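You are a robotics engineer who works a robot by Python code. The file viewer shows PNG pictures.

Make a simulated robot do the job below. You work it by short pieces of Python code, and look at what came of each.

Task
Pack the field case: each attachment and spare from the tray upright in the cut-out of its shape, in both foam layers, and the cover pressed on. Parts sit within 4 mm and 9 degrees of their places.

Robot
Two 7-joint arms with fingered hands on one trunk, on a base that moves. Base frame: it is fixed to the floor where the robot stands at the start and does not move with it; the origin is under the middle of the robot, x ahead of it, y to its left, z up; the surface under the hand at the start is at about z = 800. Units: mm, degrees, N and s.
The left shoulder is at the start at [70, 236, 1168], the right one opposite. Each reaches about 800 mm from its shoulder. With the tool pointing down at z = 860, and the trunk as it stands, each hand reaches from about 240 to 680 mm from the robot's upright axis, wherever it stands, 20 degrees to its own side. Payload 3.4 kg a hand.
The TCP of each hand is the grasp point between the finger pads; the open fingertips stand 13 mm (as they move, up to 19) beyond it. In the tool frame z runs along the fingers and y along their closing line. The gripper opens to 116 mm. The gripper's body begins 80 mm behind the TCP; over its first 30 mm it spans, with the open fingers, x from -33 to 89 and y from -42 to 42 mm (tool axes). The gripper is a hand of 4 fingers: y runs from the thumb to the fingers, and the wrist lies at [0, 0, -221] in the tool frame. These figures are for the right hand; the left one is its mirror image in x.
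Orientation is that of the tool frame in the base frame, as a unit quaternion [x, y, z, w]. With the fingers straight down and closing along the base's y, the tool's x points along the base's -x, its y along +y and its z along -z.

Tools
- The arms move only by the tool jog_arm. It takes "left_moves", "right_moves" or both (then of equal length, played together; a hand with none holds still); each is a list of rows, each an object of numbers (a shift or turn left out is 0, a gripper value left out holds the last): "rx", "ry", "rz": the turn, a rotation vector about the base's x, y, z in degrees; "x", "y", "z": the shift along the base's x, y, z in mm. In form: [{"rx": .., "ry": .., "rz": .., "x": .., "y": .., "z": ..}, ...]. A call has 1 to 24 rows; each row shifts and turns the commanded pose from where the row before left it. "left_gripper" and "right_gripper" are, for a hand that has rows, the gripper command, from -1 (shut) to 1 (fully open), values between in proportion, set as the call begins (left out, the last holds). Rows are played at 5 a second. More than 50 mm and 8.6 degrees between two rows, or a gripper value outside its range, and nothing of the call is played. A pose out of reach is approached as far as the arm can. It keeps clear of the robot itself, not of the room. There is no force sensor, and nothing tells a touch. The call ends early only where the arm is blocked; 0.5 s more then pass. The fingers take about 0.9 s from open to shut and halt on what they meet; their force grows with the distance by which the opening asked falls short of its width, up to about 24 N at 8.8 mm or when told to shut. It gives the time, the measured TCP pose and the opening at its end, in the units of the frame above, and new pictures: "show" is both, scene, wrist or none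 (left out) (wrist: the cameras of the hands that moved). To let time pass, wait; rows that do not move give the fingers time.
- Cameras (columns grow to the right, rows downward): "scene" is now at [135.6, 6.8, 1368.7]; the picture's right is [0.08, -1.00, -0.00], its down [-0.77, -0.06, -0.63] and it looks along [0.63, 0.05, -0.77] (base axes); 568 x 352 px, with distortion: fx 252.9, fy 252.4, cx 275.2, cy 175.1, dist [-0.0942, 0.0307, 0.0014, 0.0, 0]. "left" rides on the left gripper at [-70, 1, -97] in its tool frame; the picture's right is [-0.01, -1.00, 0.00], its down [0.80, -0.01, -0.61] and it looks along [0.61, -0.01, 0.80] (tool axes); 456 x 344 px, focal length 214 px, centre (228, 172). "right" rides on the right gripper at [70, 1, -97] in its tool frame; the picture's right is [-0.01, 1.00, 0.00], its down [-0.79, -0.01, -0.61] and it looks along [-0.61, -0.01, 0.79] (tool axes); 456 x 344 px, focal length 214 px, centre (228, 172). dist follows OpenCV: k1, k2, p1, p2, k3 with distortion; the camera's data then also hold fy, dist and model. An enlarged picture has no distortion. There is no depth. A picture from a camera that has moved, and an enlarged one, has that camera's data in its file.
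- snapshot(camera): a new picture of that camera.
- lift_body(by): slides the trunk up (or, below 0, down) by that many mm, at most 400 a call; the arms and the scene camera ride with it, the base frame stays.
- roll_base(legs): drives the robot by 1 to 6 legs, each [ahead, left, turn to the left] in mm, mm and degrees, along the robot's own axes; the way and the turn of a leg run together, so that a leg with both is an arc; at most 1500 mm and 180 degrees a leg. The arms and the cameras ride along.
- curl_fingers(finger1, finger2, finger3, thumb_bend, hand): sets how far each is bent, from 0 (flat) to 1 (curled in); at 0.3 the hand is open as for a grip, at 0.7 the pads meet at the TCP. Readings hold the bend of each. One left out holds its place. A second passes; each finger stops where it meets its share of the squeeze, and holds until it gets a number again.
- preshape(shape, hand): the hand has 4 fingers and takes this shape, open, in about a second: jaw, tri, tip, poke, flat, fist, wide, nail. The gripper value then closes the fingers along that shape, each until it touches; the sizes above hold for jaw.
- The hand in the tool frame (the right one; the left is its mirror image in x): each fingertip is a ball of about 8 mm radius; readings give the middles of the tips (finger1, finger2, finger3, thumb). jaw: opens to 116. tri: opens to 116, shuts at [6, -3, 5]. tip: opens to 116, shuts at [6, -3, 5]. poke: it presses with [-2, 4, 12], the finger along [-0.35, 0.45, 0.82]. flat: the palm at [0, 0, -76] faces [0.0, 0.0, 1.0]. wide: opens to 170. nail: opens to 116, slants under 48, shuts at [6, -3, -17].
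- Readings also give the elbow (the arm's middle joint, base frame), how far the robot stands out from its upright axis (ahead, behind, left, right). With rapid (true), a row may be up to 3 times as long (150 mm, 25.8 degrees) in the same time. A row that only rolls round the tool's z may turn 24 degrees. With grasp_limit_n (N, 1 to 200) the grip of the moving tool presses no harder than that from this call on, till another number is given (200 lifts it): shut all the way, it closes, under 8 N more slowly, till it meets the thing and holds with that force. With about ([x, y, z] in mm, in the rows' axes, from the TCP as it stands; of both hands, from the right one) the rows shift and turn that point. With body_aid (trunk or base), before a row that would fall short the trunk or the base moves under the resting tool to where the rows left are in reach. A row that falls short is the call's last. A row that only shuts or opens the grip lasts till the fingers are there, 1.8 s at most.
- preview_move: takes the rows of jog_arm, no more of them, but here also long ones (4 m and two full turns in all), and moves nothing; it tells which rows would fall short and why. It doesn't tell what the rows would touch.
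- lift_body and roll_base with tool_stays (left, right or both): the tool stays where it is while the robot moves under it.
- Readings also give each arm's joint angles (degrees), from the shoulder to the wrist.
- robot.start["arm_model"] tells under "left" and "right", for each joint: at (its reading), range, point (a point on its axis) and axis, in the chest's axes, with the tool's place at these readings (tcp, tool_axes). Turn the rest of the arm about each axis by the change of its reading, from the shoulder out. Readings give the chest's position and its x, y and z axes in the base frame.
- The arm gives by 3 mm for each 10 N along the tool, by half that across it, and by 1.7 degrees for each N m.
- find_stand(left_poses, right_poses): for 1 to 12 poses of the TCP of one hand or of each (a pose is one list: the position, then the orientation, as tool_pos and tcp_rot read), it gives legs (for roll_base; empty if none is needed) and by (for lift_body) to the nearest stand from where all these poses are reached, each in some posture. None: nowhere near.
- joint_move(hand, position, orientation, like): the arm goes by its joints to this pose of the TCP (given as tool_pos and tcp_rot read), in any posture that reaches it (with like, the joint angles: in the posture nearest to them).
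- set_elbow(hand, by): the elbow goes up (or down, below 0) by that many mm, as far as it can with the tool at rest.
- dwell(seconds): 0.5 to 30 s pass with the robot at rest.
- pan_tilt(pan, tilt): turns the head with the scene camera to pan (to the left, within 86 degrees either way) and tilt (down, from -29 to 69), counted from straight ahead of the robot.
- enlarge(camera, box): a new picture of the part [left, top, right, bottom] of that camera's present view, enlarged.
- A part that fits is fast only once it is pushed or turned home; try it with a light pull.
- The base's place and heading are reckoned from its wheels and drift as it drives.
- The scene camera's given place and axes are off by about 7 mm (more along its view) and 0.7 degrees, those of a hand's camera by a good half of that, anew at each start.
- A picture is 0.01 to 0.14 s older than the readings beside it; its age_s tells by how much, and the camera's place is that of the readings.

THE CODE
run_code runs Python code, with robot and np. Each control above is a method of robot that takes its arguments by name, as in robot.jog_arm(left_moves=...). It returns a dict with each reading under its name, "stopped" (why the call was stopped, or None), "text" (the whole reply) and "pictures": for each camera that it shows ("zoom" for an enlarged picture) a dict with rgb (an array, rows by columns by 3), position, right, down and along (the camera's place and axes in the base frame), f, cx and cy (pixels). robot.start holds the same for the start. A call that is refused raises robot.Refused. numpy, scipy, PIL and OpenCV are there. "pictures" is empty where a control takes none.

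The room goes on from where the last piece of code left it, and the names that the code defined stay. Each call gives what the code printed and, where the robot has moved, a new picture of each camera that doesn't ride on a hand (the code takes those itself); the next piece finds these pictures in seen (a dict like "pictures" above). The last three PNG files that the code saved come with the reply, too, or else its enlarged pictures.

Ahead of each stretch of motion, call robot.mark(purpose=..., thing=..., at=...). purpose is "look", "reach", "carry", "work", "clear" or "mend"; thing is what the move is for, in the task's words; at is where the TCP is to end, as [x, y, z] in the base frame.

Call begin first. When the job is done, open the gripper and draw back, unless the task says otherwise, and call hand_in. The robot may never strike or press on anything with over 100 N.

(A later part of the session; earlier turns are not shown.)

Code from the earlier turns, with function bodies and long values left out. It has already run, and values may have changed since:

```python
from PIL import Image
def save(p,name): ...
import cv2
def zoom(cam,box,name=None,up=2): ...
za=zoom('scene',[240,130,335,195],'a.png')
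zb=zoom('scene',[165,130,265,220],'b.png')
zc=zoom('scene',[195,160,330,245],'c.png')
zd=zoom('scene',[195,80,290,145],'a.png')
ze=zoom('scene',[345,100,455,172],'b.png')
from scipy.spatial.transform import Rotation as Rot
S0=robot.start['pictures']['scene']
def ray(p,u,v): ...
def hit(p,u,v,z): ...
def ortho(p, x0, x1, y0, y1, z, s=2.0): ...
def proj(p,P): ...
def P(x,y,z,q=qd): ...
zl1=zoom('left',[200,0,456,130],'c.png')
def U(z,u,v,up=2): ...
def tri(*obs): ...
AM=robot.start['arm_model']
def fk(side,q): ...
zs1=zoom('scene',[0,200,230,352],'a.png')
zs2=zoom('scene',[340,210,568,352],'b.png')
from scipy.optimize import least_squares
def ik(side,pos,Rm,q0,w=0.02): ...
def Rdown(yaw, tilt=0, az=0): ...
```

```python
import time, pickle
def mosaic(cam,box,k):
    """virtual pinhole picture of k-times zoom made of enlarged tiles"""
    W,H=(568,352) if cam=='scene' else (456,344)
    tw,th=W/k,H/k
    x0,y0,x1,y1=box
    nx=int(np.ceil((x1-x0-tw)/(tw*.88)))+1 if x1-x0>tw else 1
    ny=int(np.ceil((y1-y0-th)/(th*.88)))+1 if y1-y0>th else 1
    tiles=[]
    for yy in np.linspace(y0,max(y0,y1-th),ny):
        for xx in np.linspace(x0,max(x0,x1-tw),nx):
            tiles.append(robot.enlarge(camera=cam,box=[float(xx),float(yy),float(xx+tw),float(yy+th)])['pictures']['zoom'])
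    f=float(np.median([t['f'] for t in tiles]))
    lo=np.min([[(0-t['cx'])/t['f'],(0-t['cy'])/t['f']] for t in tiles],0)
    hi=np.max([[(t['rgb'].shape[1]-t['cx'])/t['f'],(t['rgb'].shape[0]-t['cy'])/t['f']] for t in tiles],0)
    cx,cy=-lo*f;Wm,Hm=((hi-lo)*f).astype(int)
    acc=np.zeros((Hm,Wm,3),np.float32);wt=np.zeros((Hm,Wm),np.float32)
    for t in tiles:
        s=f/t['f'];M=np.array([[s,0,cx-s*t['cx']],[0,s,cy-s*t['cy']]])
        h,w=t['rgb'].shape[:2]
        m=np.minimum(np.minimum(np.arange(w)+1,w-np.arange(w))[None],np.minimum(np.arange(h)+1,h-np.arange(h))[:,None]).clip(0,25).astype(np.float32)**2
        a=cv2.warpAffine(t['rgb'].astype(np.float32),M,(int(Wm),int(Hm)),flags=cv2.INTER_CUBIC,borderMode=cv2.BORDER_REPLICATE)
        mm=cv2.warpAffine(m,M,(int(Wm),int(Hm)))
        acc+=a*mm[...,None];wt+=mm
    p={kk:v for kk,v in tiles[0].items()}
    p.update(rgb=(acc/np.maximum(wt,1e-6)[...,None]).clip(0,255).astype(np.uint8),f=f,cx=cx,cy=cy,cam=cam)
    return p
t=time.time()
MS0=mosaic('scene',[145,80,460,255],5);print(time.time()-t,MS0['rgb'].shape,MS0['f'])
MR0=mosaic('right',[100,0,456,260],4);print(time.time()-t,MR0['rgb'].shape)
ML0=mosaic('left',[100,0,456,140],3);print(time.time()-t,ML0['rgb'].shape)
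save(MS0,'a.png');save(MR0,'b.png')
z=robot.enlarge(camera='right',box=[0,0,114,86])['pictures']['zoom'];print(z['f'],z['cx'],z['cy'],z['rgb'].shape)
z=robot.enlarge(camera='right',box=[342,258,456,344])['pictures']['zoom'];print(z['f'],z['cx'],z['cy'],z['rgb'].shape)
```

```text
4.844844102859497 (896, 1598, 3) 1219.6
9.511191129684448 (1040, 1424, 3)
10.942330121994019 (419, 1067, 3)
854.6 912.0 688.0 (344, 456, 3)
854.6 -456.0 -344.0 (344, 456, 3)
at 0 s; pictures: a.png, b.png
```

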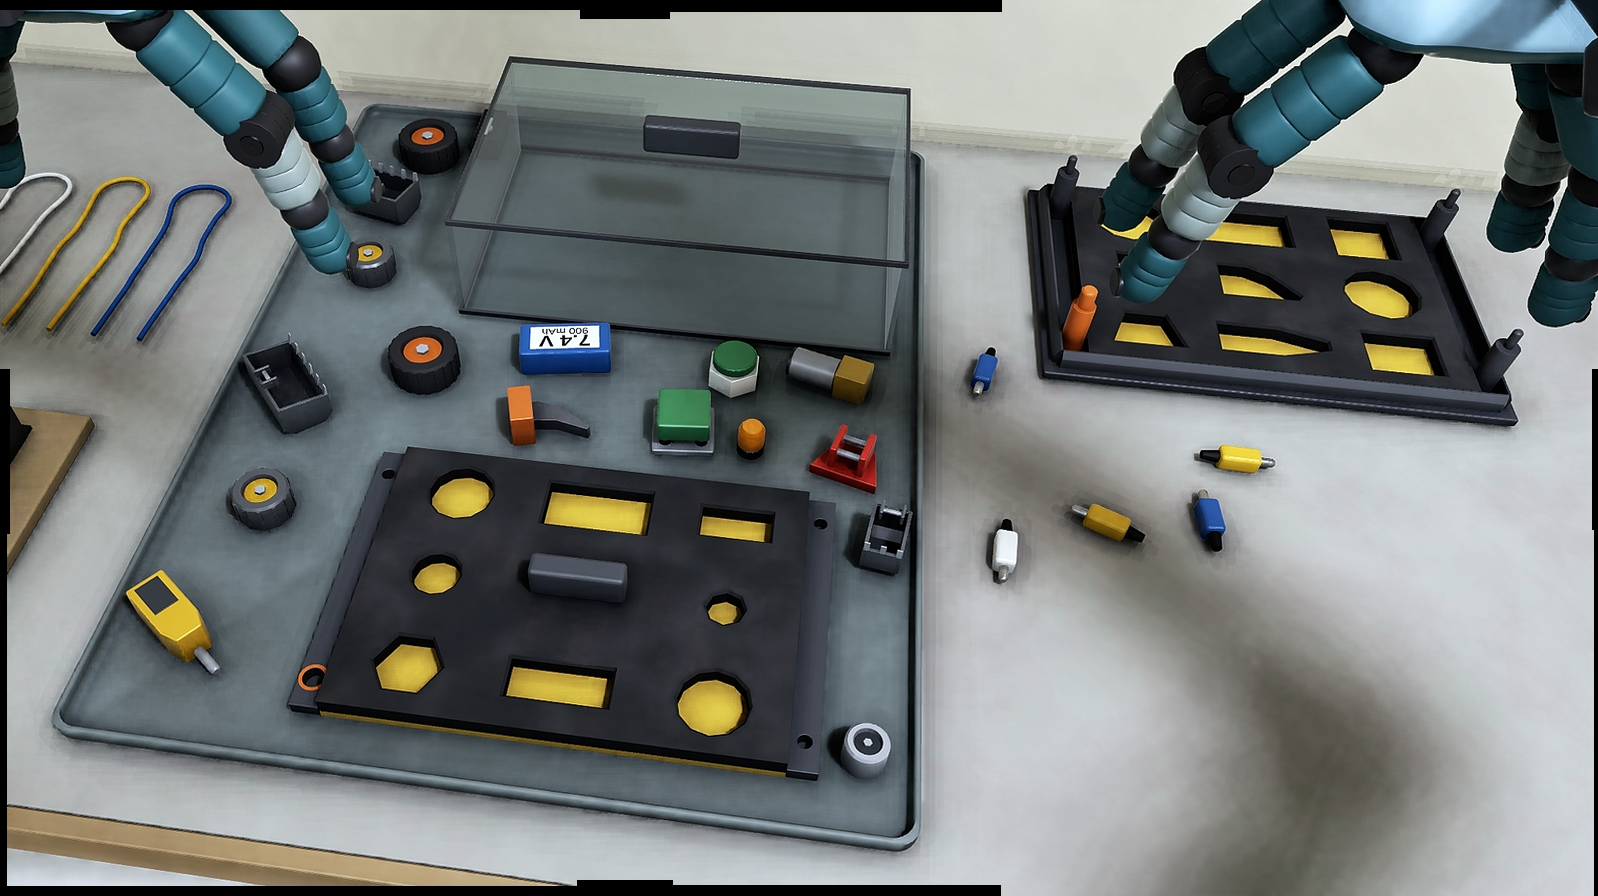

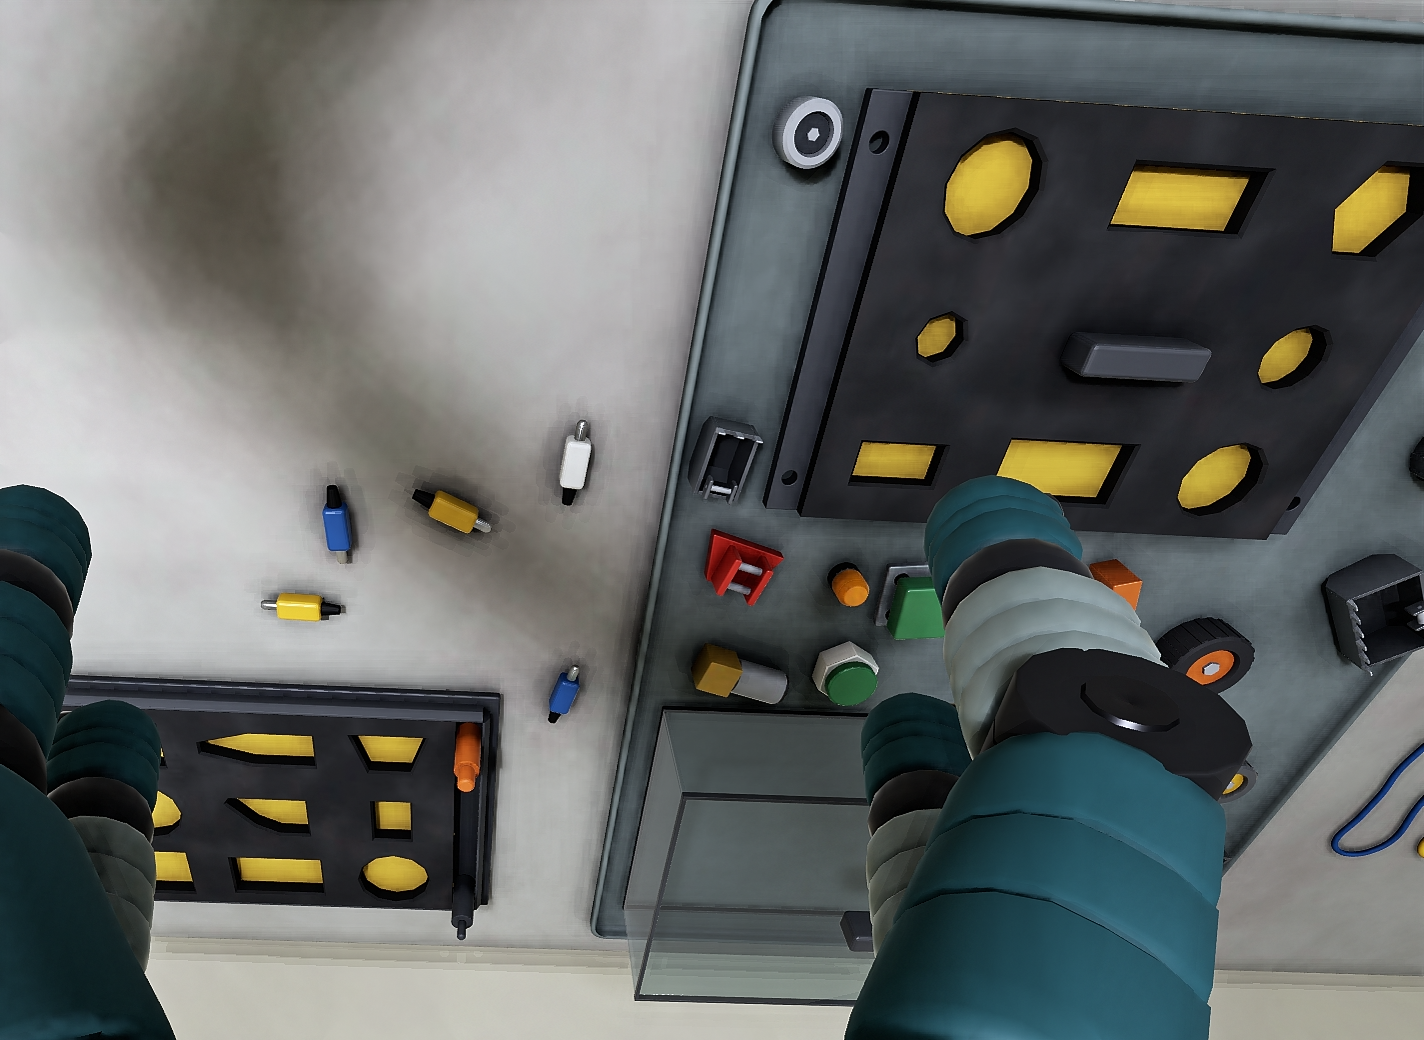

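```python
save(ML0,'a.png')
def crop(p,x0,y0,x1,y1,name,s=None,gamma=0.6,marks=None,step=None):
    x0,y0,x1,y1=[int(round(a)) for a in (x0,y0,x1,y1)]
    if s is None: s=min(1400/(x1-x0),1000/(y1-y0))
    M=np.array([[s,0,-s*x0],[0,s,-s*y0]],float)
    im=cv2.warpAffine(p['rgb'],M,(int((x1-x0)*s),int((y1-y0)*s)),flags=cv2.INTER_CUBIC)
    im=(255*(im/255.)**gamma).astype(np.uint8)
    if marks is not None:
        for m in marks:
            m=np.atleast_2d(m);q=(m-[x0,y0])*s
            if len(m)==1: cv2.drawMarker(im,tuple(np.round(q[0]).astype(int).tolist()),(255,0,255),cv2.MARKER_CROSS,12,1)
            else: cv2.polylines(im,[np.round(q*16).astype(np.int32)],True,(255,0,255),1,cv2.LINE_AA,4)
    if name: Image.fromarray(im).save(name)
    return im
def gam(p,name,g=0.55): Image.fromarray((255*(p['rgb']/255.)**g).astype(np.uint8)).save(name)
gam(MS0,'b.png');gam(MR0,'c.png');gam(ML0,'a.png')
```

```text
at 0 s; pictures: b.png, c.png, a.png
```

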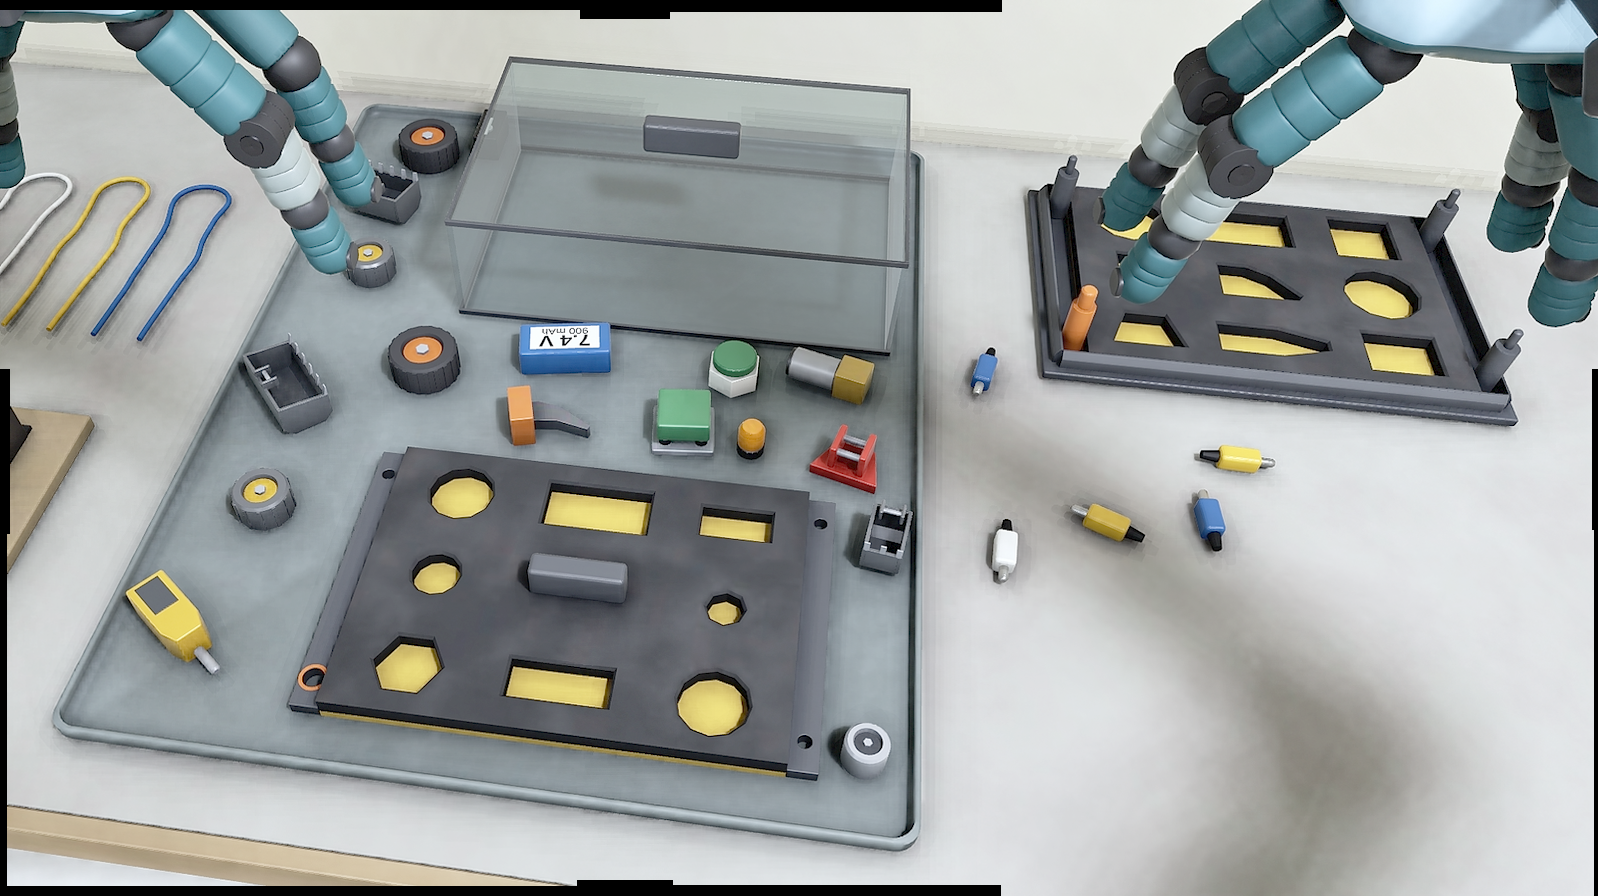

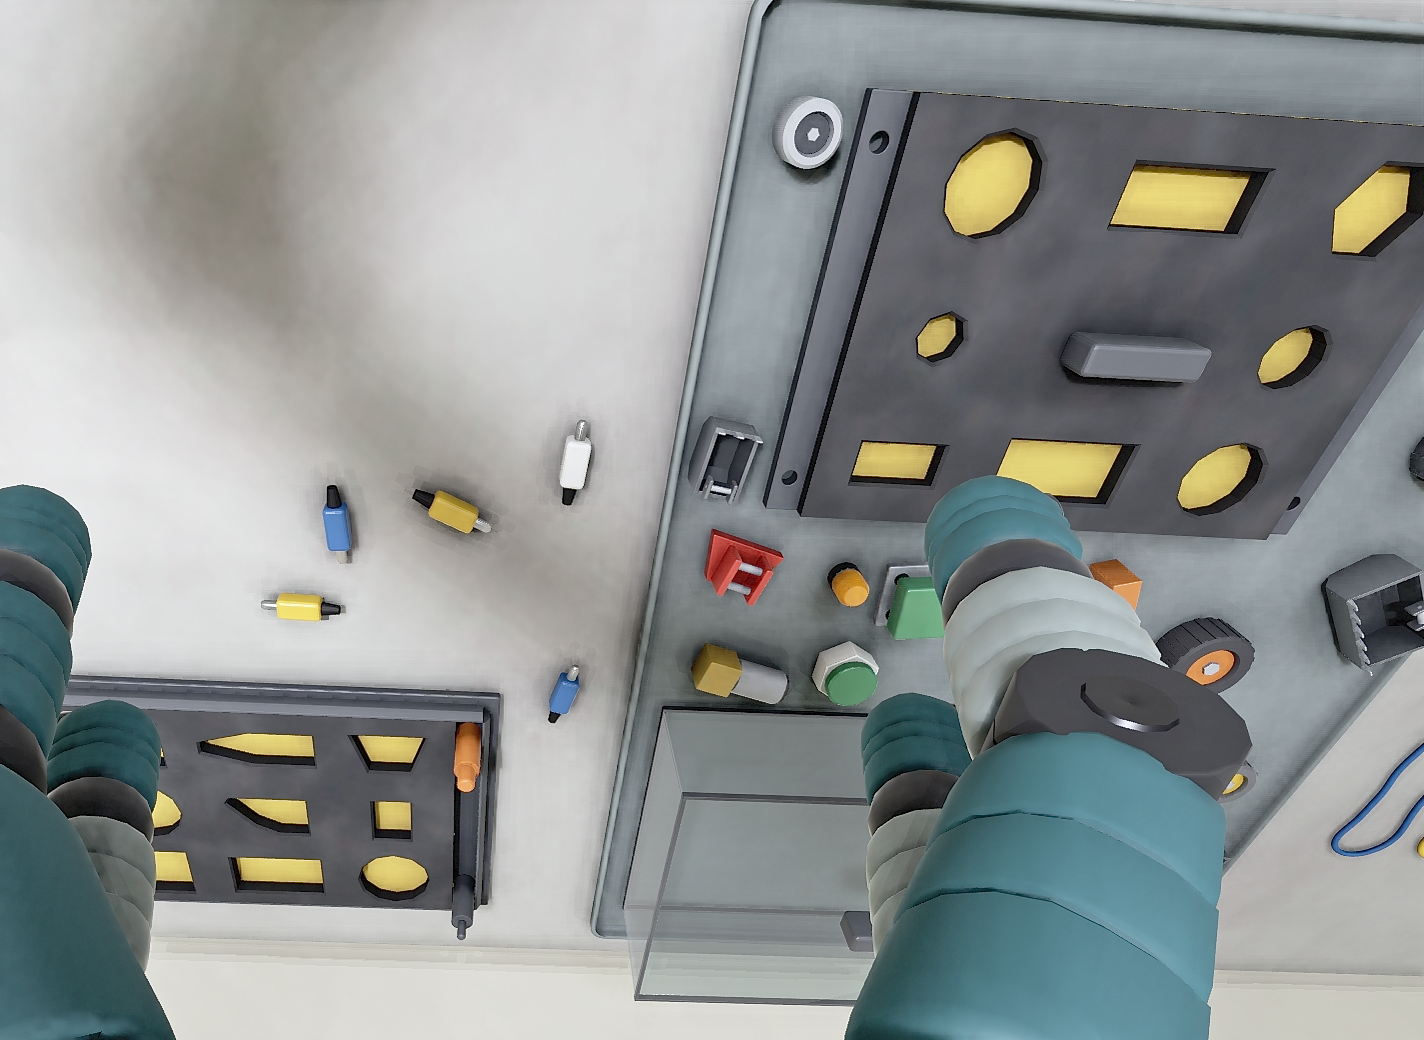

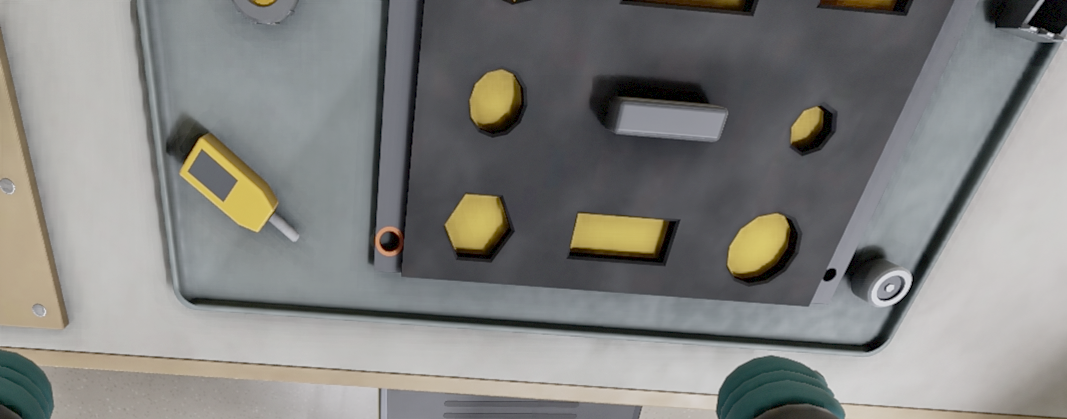

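```python
for p in (MS0,MR0,ML0): p['cx']-=.5;p['cy']-=.5;p['stand']=0
VIEWS={'S0':MS0,'R0':MR0,'L0':ML0}
OBS={} # landmark -> {view:(u,v)}
def add(view,d):
    for k,uv in d.items(): OBS.setdefault(k,{})[view]=uv
add('S0',dict(roller=(868,742),hFR=(805,741.5),hBR=(821,523.5),hBL=(388.5,474),hFL=(313,677),uFR=(787,764),uBR=(809,492),uBL=(408,447),uFL=(318,701),
 umFL=(501,697),umFR=(609,709),umBR=(617,668),umBL=(510,657),unFL=(698,536),unFR=(773,543),unBR=(775,512),unBL=(702,506),ubFL=(541,524),ubFR=(649,535),ubBL=(548,481),ubBR=(656,492),
 wheelA=(422,348),hexlid=(735,355),cvbFR=(890,353),cvtFR=(909,265),cvtBR=(910,89),caseFL=(1040,374),pinFL=(1089,290),pinBL=(1073,158),
 ltFL=(1113,343),ltFR=(1189,348),ltBL=(1123,312),ltBR=(1165,315),lhFL=(1217,351),lhBL=(1217,321),lrFL=(1221,293),lrBL=(1218,264),
 hs1=(137,589),hs2=(158,579),hs3=(177,603),hs4=(156,614),plugY=(1274,463),plugW1=(1002,581),plugW2=(1007,521),
 wheelB=(428,135),sw1=(368,251),sw2=(260,489),pinFR=(1518,333),pinBR=(1456,192),cvbFL=(460,312),cvtFL=(446,222),cvtBL=(510,58),caseFR=(1517,419)))
add('R0',dict(roller=(813,134),hFR=(879,142),hBR=(790,477.5),hBL=(1294,503),uFR=(920,93),uBR=(803,516),uBL=(1267,539),umFL=(1275,169),umFR=(1137,160),umBR=(1108,230),umBL=(1241,235),
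 unFL=(948,445),unFR=(862,441),unBR=(849,483),unBL=(932,486),ubFL=(1140,445),ubFR=(1012,438),ubBL=(1105,503),wheelA=(1212,669),hexlid=(852,684),cvbFR=(664,708),cvtFR=(682,794),cvtBR=(635,1001),
 caseFL=(500,693),pinFL=(467,786),pinBL=(462,936),ltFL=(425,737),ltFR=(349,735),ltBL=(413,771),ltBR=(367,770),lhFL=(316,736),lhBL=(316,764),lrFL=(308,801),lrBL=(311,833),plugY=(262,605),plugW1=(583,421),plugW2=(568,504)))
add('L0',dict(roller=(889,288),hFR=(829.5,275),hFL=(389,241),uFR=(809,305),uFL=(403,276),umFL=(567,257),umFR=(665,264),umBR=(680,220),umBL=(577,212),unFL=(818,9),unFR=(907,15),ubFL=(621,3),ubFR=(753,15),
 hs1=(187,173),hs2=(202,149),hs3=(238,180),hs4=(222,204)))
CAL={'scene':np.zeros(6),'right':np.zeros(6),'left':np.zeros(6)}  # mm, deg in camera axes
DRIFT={0:np.zeros(3)} # stand -> (dx,dy,deg about origin): world = Rz*reading + d
def cal(p,c=None,d=None,e=None):
    c=CAL[p['cam']] if c is None else c
    if e is not None: c=c+e
    d=DRIFT.get(p.get('stand',0),np.zeros(3)) if d is None else d
    Rm=np.array([p['right'],p['down'],p['along']],float).T
    u_,_,v_=np.linalg.svd(Rm);Rm=u_@v_
    pos=np.array(p['position'])+Rm@c[:3];Rm=Rm@Rot.from_rotvec(np.radians(c[3:])).as_matrix()
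    Rz=Rot.from_euler('z',d[2],degrees=True).as_matrix()
    pos=Rz@pos+np.r_[d[:2],0];Rm=Rz@Rm
    q=dict(p);q.update(position=pos,right=Rm[:,0],down=Rm[:,1],along=Rm[:,2]);return q
LM={}
EXTRA=[]
from scipy.sparse import lil_matrix
def BA(verbose=True,spx=1.2):
    names=[k for k,o in OBS.items() if len(o)>=2];vs=list(VIEWS);cams=list(CAL)
    sts=sorted({VIEWS[v]['stand'] for v in vs}-{0})
    for k in names:
        if k not in LM: LM[k]=tri(*[(cal(VIEWS[v]),*uv) for v,uv in OBS[k].items()])[0]
    x0=np.r_[np.concatenate([CAL[c] for c in cams]),np.concatenate([DRIFT.get(s,np.zeros(3)) for s in sts]+[[]]),np.zeros(6*len(vs)),np.concatenate([LM[k] for k in names])]
    nc=6*len(cams);ns=3*len(sts);nv=6*len(vs)
    idx={k:i for i,k in enumerate(names)}
    vo={v:([idx[k] for k in names if v in OBS[k]],np.array([OBS[k][v] for k in names if v in OBS[k]],float).reshape(-1,2)) for v in vs}
    def unpack(x):
        C={c:x[6*i:6*i+6] for i,c in enumerate(cams)};D={s:x[nc+3*i:nc+3*i+3] for i,s in enumerate(sts)};D[0]=np.zeros(3)
        E={v:x[nc+ns+6*i:nc+ns+6*i+6] for i,v in enumerate(vs)};return C,D,E,x[nc+ns+nv:].reshape(-1,3)
    def f(x,det=False):
        C,D,E,X=unpack(x);r=[];out={};cv={}
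        for v in vs:
            p=VIEWS[v];cv[v]=cal(p,C[p['cam']],D[p['stand']],E[v])
            if len(vo[v][0]):
                e=proj(cv[v],X[vo[v][0]])-vo[v][1];out[v]=e;r.append(e.ravel()/spx)
            r.append(E[v]/np.array([.4,.4,.4,.06,.06,.06]))
        if det: return out
        for c in cams: r.append(C[c]/(np.array([4,4,6,.45,.45,.45])*(1 if c=='scene' else .6)))
        for s in sts: r.append(D[s]/np.array([15,15,1.5]))
        Xd={k:X[i] for k,i in idx.items()}
        for g in EXTRA: r.append(np.atleast_1d(g(Xd,cv,C)))
        return np.concatenate(r)
    s=least_squares(f,x0,loss='soft_l1',f_scale=2.5,x_scale='jac')
    C,D,E,X=unpack(s.x);CAL.update(C);DRIFT.update(D)
    for k,i in idx.items(): LM[k]=X[i]
    for v in vs: VIEWS[v]['e']=E[v]
    cov=np.linalg.inv(s.jac.T@s.jac);sd=np.sqrt(np.diag(cov))
    if verbose:
        with np.printoptions(precision=2):
            for i,c in enumerate(cams): print(c,C[c],'sd',sd[6*i:6*i+6])
            print({k:v for k,v in D.items()})
            for v,e in f(s.x,True).items():
                n=np.linalg.norm(e,axis=1);print(v,'rms %.2f'%np.sqrt((n**2).mean()),'e',E[v],[(names[vo[v][0][i]],round(n[i],1)) for i in np.where(n>2.5)[0]])
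def level(keys,s=.3):
    def g(X,cv,C):
        z=np.array([X[k][2] for k in keys if k in X]);return (z-z.mean())/s
    return g
def V(v): return cal(VIEWS[v],e=VIEWS[v].get('e'))
UT=[k for k in OBS if k[0]=='u'];LT=[k for k in OBS if k[0]=='l']
EXTRA[:]=[level(UT,.5),level(LT,.5),level(['hFR','hBR','hBL','hFL'])]
BA()
for k,v in LM.items(): print(k,v)
```

```text
scene [ 3.75  0.48  0.76 -0.25  0.14  0.01] sd [2.53 2.67 3.33 0.21 0.21 0.18]
right [ 0.97 -0.18 -3.85 -0.1   0.21  0.02] sd [2.23 1.97 2.41 0.19 0.18 0.18]
left [-0.29 -1.44  0.27  0.11 -0.05  0.04] sd [2.21 2.18 2.38 0.24 0.21 0.19]
{0: array([0., 0., 0.])}
S0 rms 1.03 e [ 0.04  0.    0.   -0.    0.    0.  ] [('ubBL', np.float64(3.2))]
R0 rms 0.89 e [ 0.03 -0.   -0.04 -0.    0.01  0.  ] [('ubBL', np.float64(2.7))]
L0 rms 0.72 e [-0.01 -0.04  0.    0.01 -0.    0.  ] []
roller [424.3 -79.2 825.1]
hFR [428.  -49.6 814.3]
hBR [566.6 -58.2 814.3]
hBL [582.6 196.2 814.3]
hFL [444.2 205.1 814.3]
uFR [412.2 -40.5 820.4]
uBR [584.1 -50.4 820.5]
uBL [599.2 187.  820.5]
uFL [427.1 196.8 820.6]
umFL [437.7 105.3 820.4]
umFR [434.5  49.8 820.6]
umBR [458.4  48.2 820.8]
umBL [461.1 104.1 820.3]
unFL [547.9  10.9 820.4]
unFR [545.9 -30.5 820.6]
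unBR [567.2 -31.4 820.6]
unBL [569.1   9.7 820.3]
ubFL [549.  100.9 820.5]
ubFR [545.3  39.5 820.6]
ubBL [579.7  98.7 820.1]
wheelA [676.7 193.5 826.1]
hexlid [685.5  -3.9 826.2]
cvbFR [ 715.  -104.2  808.4]
cvtFR [ 716.1 -104.9  880.9]
cvtBR [ 906.3 -115.1  881.1]
caseFL [ 709.1 -202.   801.5]
pinFL [ 732.5 -221.3  855.6]
pinBL [ 871.1 -230.2  854.8]
ltFL [ 728.9 -247.5  816.2]
ltFR [ 727.1 -294.1  816.4]
ltBL [ 757.5 -257.6  816.4]
ltBR [ 756.7 -285.4  816.3]
lhFL [ 727.2 -313.   816.3]
lhBL [ 752.  -317.2  816.4]
lrFL [ 782.4 -326.6  816.3]
lrBL [ 812.  -329.9  816.4]
hs1 [480.1 307.  830.5]
hs2 [490.  299.4 826.6]
hs3 [476.  283.7 826.3]
hs4 [465.8 291.6 830.1]
plugY [ 642.2 -332.7  805.4]
plugW1 [ 540.7 -159.9  805.8]
plugW2 [ 582.2 -166.1  808.2]
at 0 s; pictures: none, as the robot has not moved
```

```python
TH=-3.6
RT=Rot.from_euler('z',TH,degrees=True).as_matrix()
def toT(P): return np.asarray(P)@RT
def frT(P): return np.asarray(P)@RT.T
for z_ in (zs1,zs2,zc,ze,zd,za,zb): z_['cam']='scene';z_['stand']=0
c1,c2=cal(zs1),cal(zs2)
print('feet',toT(hit(*U(c2,397,622),0)),toT(hit(*U(c1,452,378),0)))
print('edge top',[toT(hit(*o,798)) for o in (U(c1,0,72),U(c1,1136,232),U(c2,0,271),U(c2,1136,432))])
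print('edge low',[toT(hit(*o,798)) for o in (U(c1,0,88),U(c1,1136,250),U(c2,0,292),U(c2,1136,457))])
print('edge L',toT(hit(V('L0'),30,352,798)),toT(hit(V('L0'),700,388,798)),toT(hit(V('L0'),60,368,798)))
def orthoT(p,x0,x1,y0,y1,z,s=2.0,name=None,g=.6,grid=50):
    H=int((x1-x0)*s);W=int((y1-y0)*s)
    X=x1-np.arange(H)/s;Y=y1-np.arange(W)/s
    Pw=frT(np.stack([np.repeat(X[:,None],W,1),np.repeat(Y[None],H,0),np.full((H,W),z)],-1).reshape(-1,3))
    uv=proj(p,Pw).reshape(H,W,2).astype(np.float32)
    im=cv2.remap(p['rgb'],uv[...,0],uv[...,1],cv2.INTER_CUBIC);im=(255*(im/255.)**g).astype(np.uint8)
    if grid:
        for x in np.arange(np.ceil(x0/grid)*grid,x1,grid):
            r=int(round((x1-x)*s));cv2.line(im,(0,r),(12,r),(255,0,255),1);cv2.putText(im,'%d'%x,(14,r+4),0,.45,(255,0,255),1,cv2.LINE_AA)
            for y in np.arange(np.ceil(y0/grid)*grid,y1,grid): cv2.drawMarker(im,(int(round((y1-y)*s)),r),(255,0,255),cv2.MARKER_CROSS,5,1)
        for y in np.arange(np.ceil(y0/grid)*grid,y1,grid):
            c=int(round((y1-y)*s));cv2.putText(im,'%d'%y,(c-14,H-6),0,.45,(255,0,255),1,cv2.LINE_AA)
    if name: Image.fromarray(im).save(name)
    return im
orthoT(V('S0'),380,960,-100,380,825,2,'a.png')
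orthoT(V('S0'),700,920,-450,-140,816.3,4,'b.png')
orthoT(V('S0'),400,610,-30,260,820.5,4.5,'c.png');
```

```text
feet [ 351.6 -652.4    0. ] [ 354.5 1062.4    0. ]
edge top [array([346.8, 825. , 798. ]), array([348.2, 130.9, 798. ]), array([ 347.1, -105.5,  798. ]), array([ 347.8, -612.6,  798. ])]
edge low [array([337.3, 815.4, 798. ]), array([338.6, 128.6, 798. ]), array([ 336.8, -105.3,  798. ]), array([ 336.6, -606.1,  798. ])]
edge L [341.5 459.3 798. ] [347.9  16.3 798. ] [331.5 442.5 798. ]
at 0 s; pictures: a.png, b.png, c.png
```

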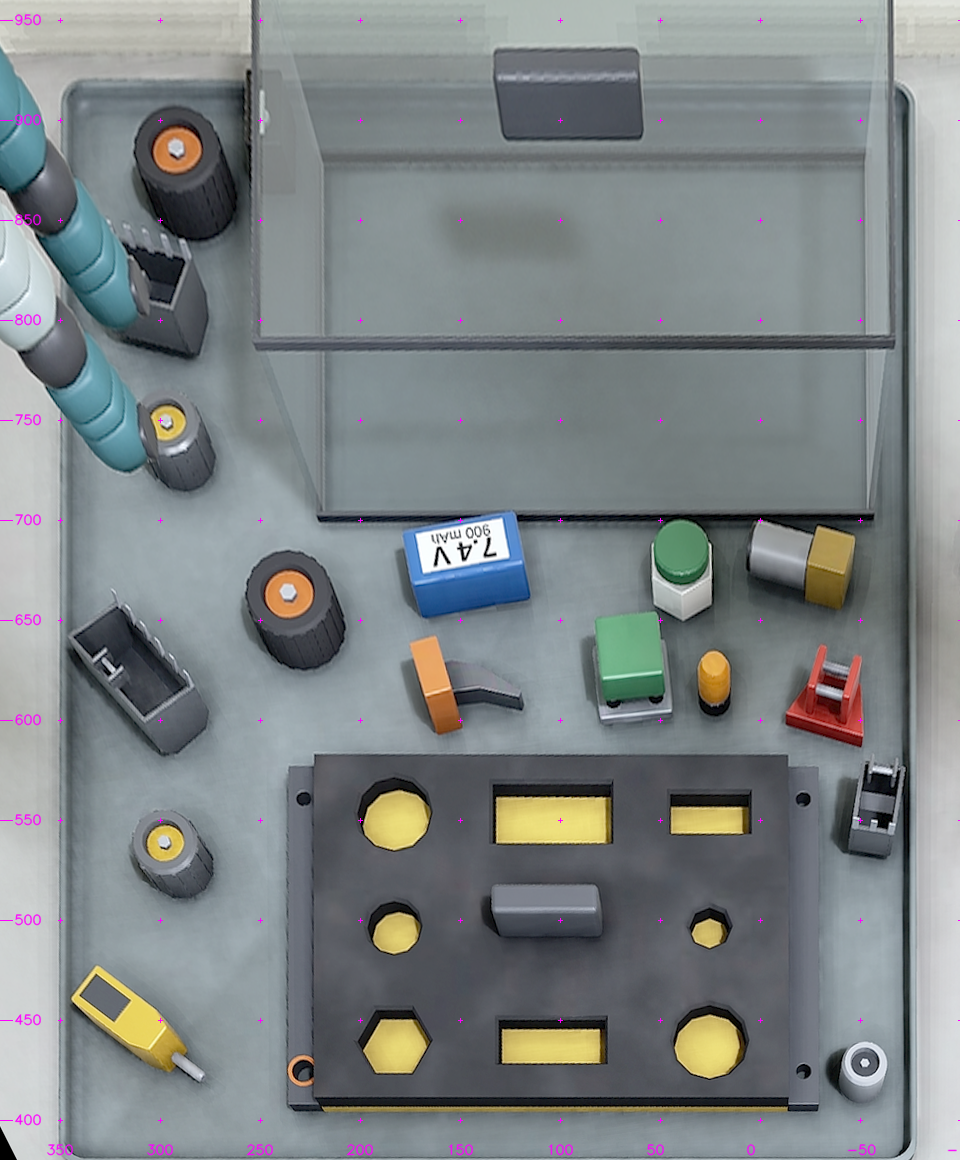

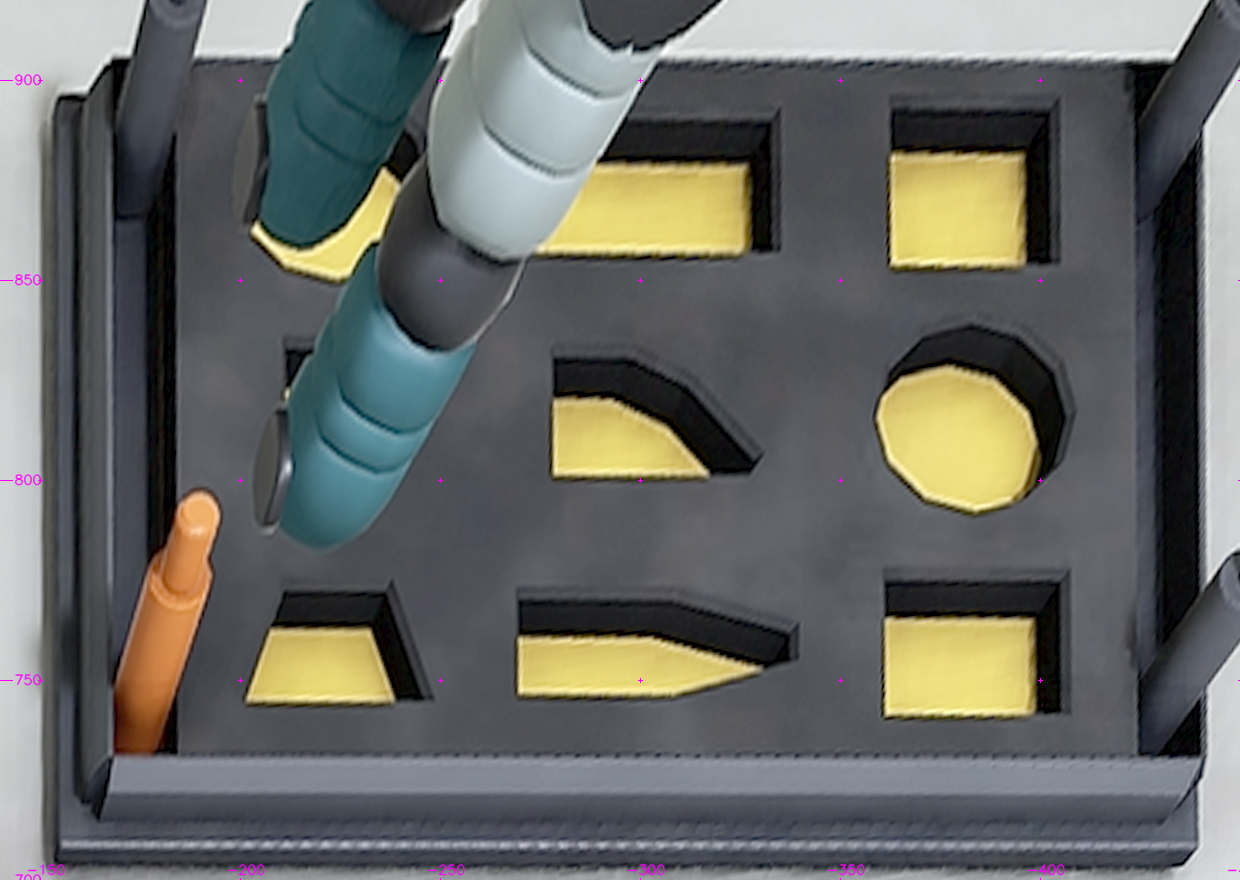

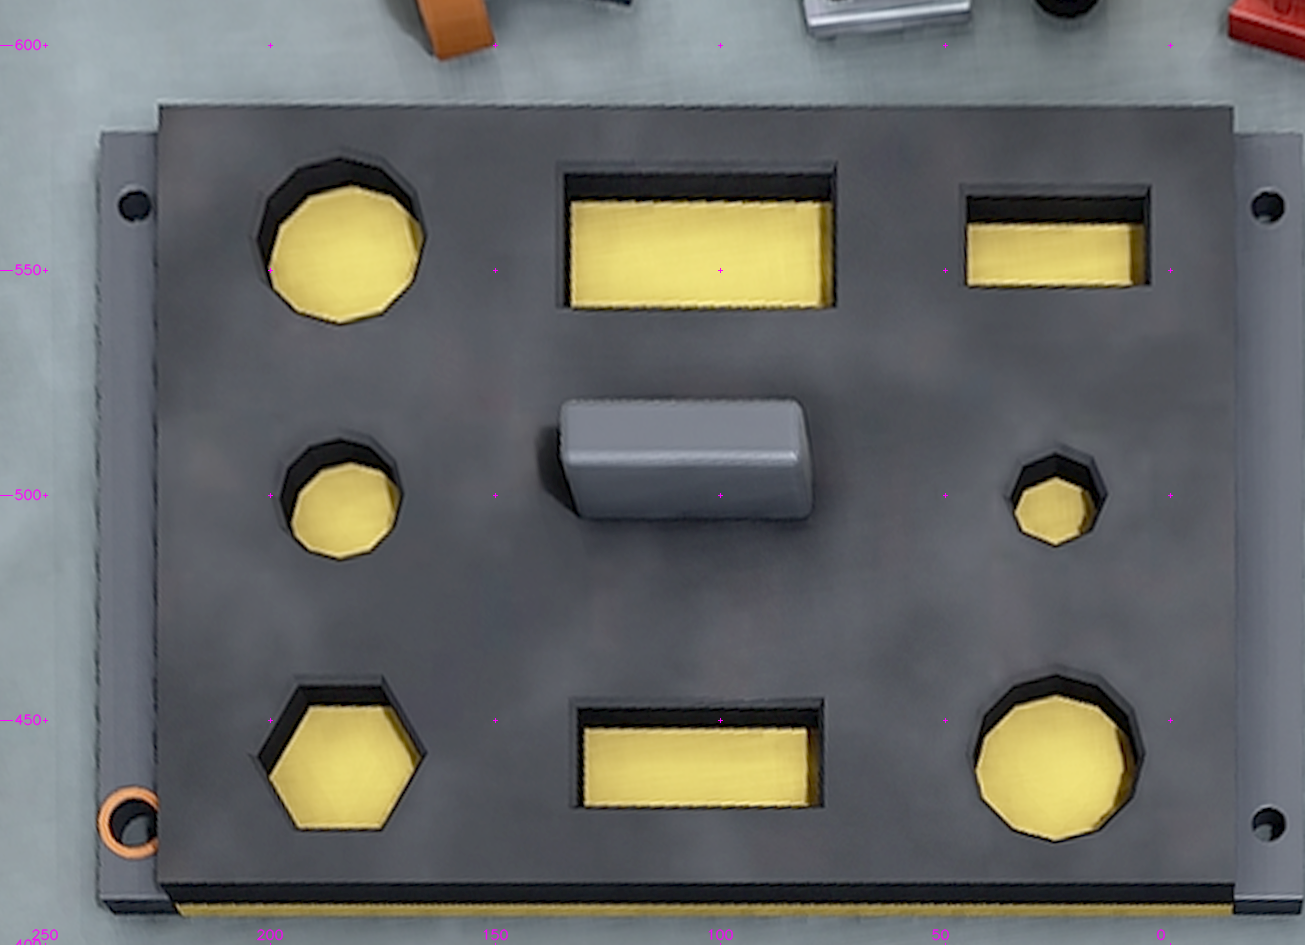

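```python
zz=robot.enlarge(camera='scene',box=[215,88,265,119])['pictures']['zoom']
crop(zz,0,0,568,351,'a.png',gamma=.6);print(zz['f'])
```

```text
2743.2
at 0 s; pictures: a.png
```

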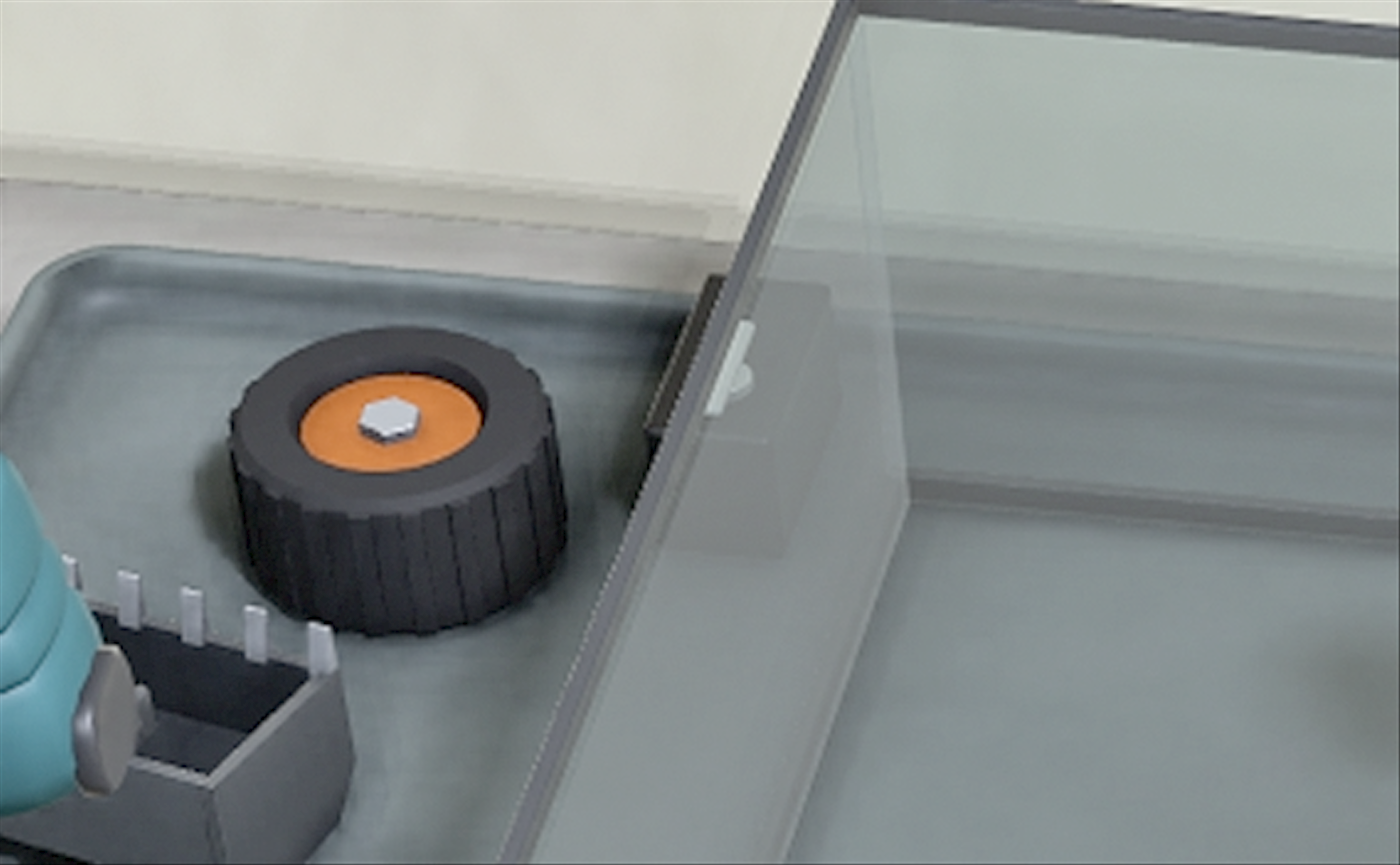

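```python
def hitplane(p,u,v,P0,n):
    o,d=ray(p,u,v);return o+d*((np.asarray(P0)-o)@n)/(d@n)
s=robot.start;tp=np.array(s['right_tool_pos']);Rt=Rot.from_quat(s['right_tcp_rot']).as_matrix()
for n,(u,v,x) in dict(knuckle=(1385,57,19),disc=(1245,175,32),dist=(1173,238,19),tip=(1140,285,19),k2=(1300,-10,-19),d2=(1150,158,-19),disc2=(1213,101,-7),tip2=(1125,210,-19)).items():
    print(n,(hitplane(V('S0'),u,v,tp+Rt@[x,0,0],Rt[:,0])-tp)@Rt)
tips=[tp+Rt@np.array(t) for t in s['right_fingertips']]
def circ3(c,r,p):
    n=c-p['position'];n/=np.linalg.norm(n);a=np.cross(n,[0,0,1.]);a/=np.linalg.norm(a);b=np.cross(n,a)
    return proj(p,[c+r*(a*np.cos(t)+b*np.sin(t)) for t in np.linspace(0,6.283,30)])
crop(MS0,1080,0,1598,350,'a.png',marks=[circ3(t,8,V('S0')) for t in tips])
crop(MR0,0,400,1424,1040,'b.png',marks=[circ3(t,8,V('R0')) for t in tips])
crop(MS0,480,300,940,600,'c.png');
```

```text
knuckle [ 19.   28.5 -80. ]
disc [ 32.   56.9 -49.8]
dist [ 19.   63.5 -16.5]
tip [19.  67.6  2.9]
k2 [-19.   40.4 -77.7]
d2 [-19.   64.6 -18.6]
disc2 [ -7.   57.1 -48.1]
tip2 [-19.   66.4   2.5]
at 0 s; pictures: a.png, b.png, c.png
```

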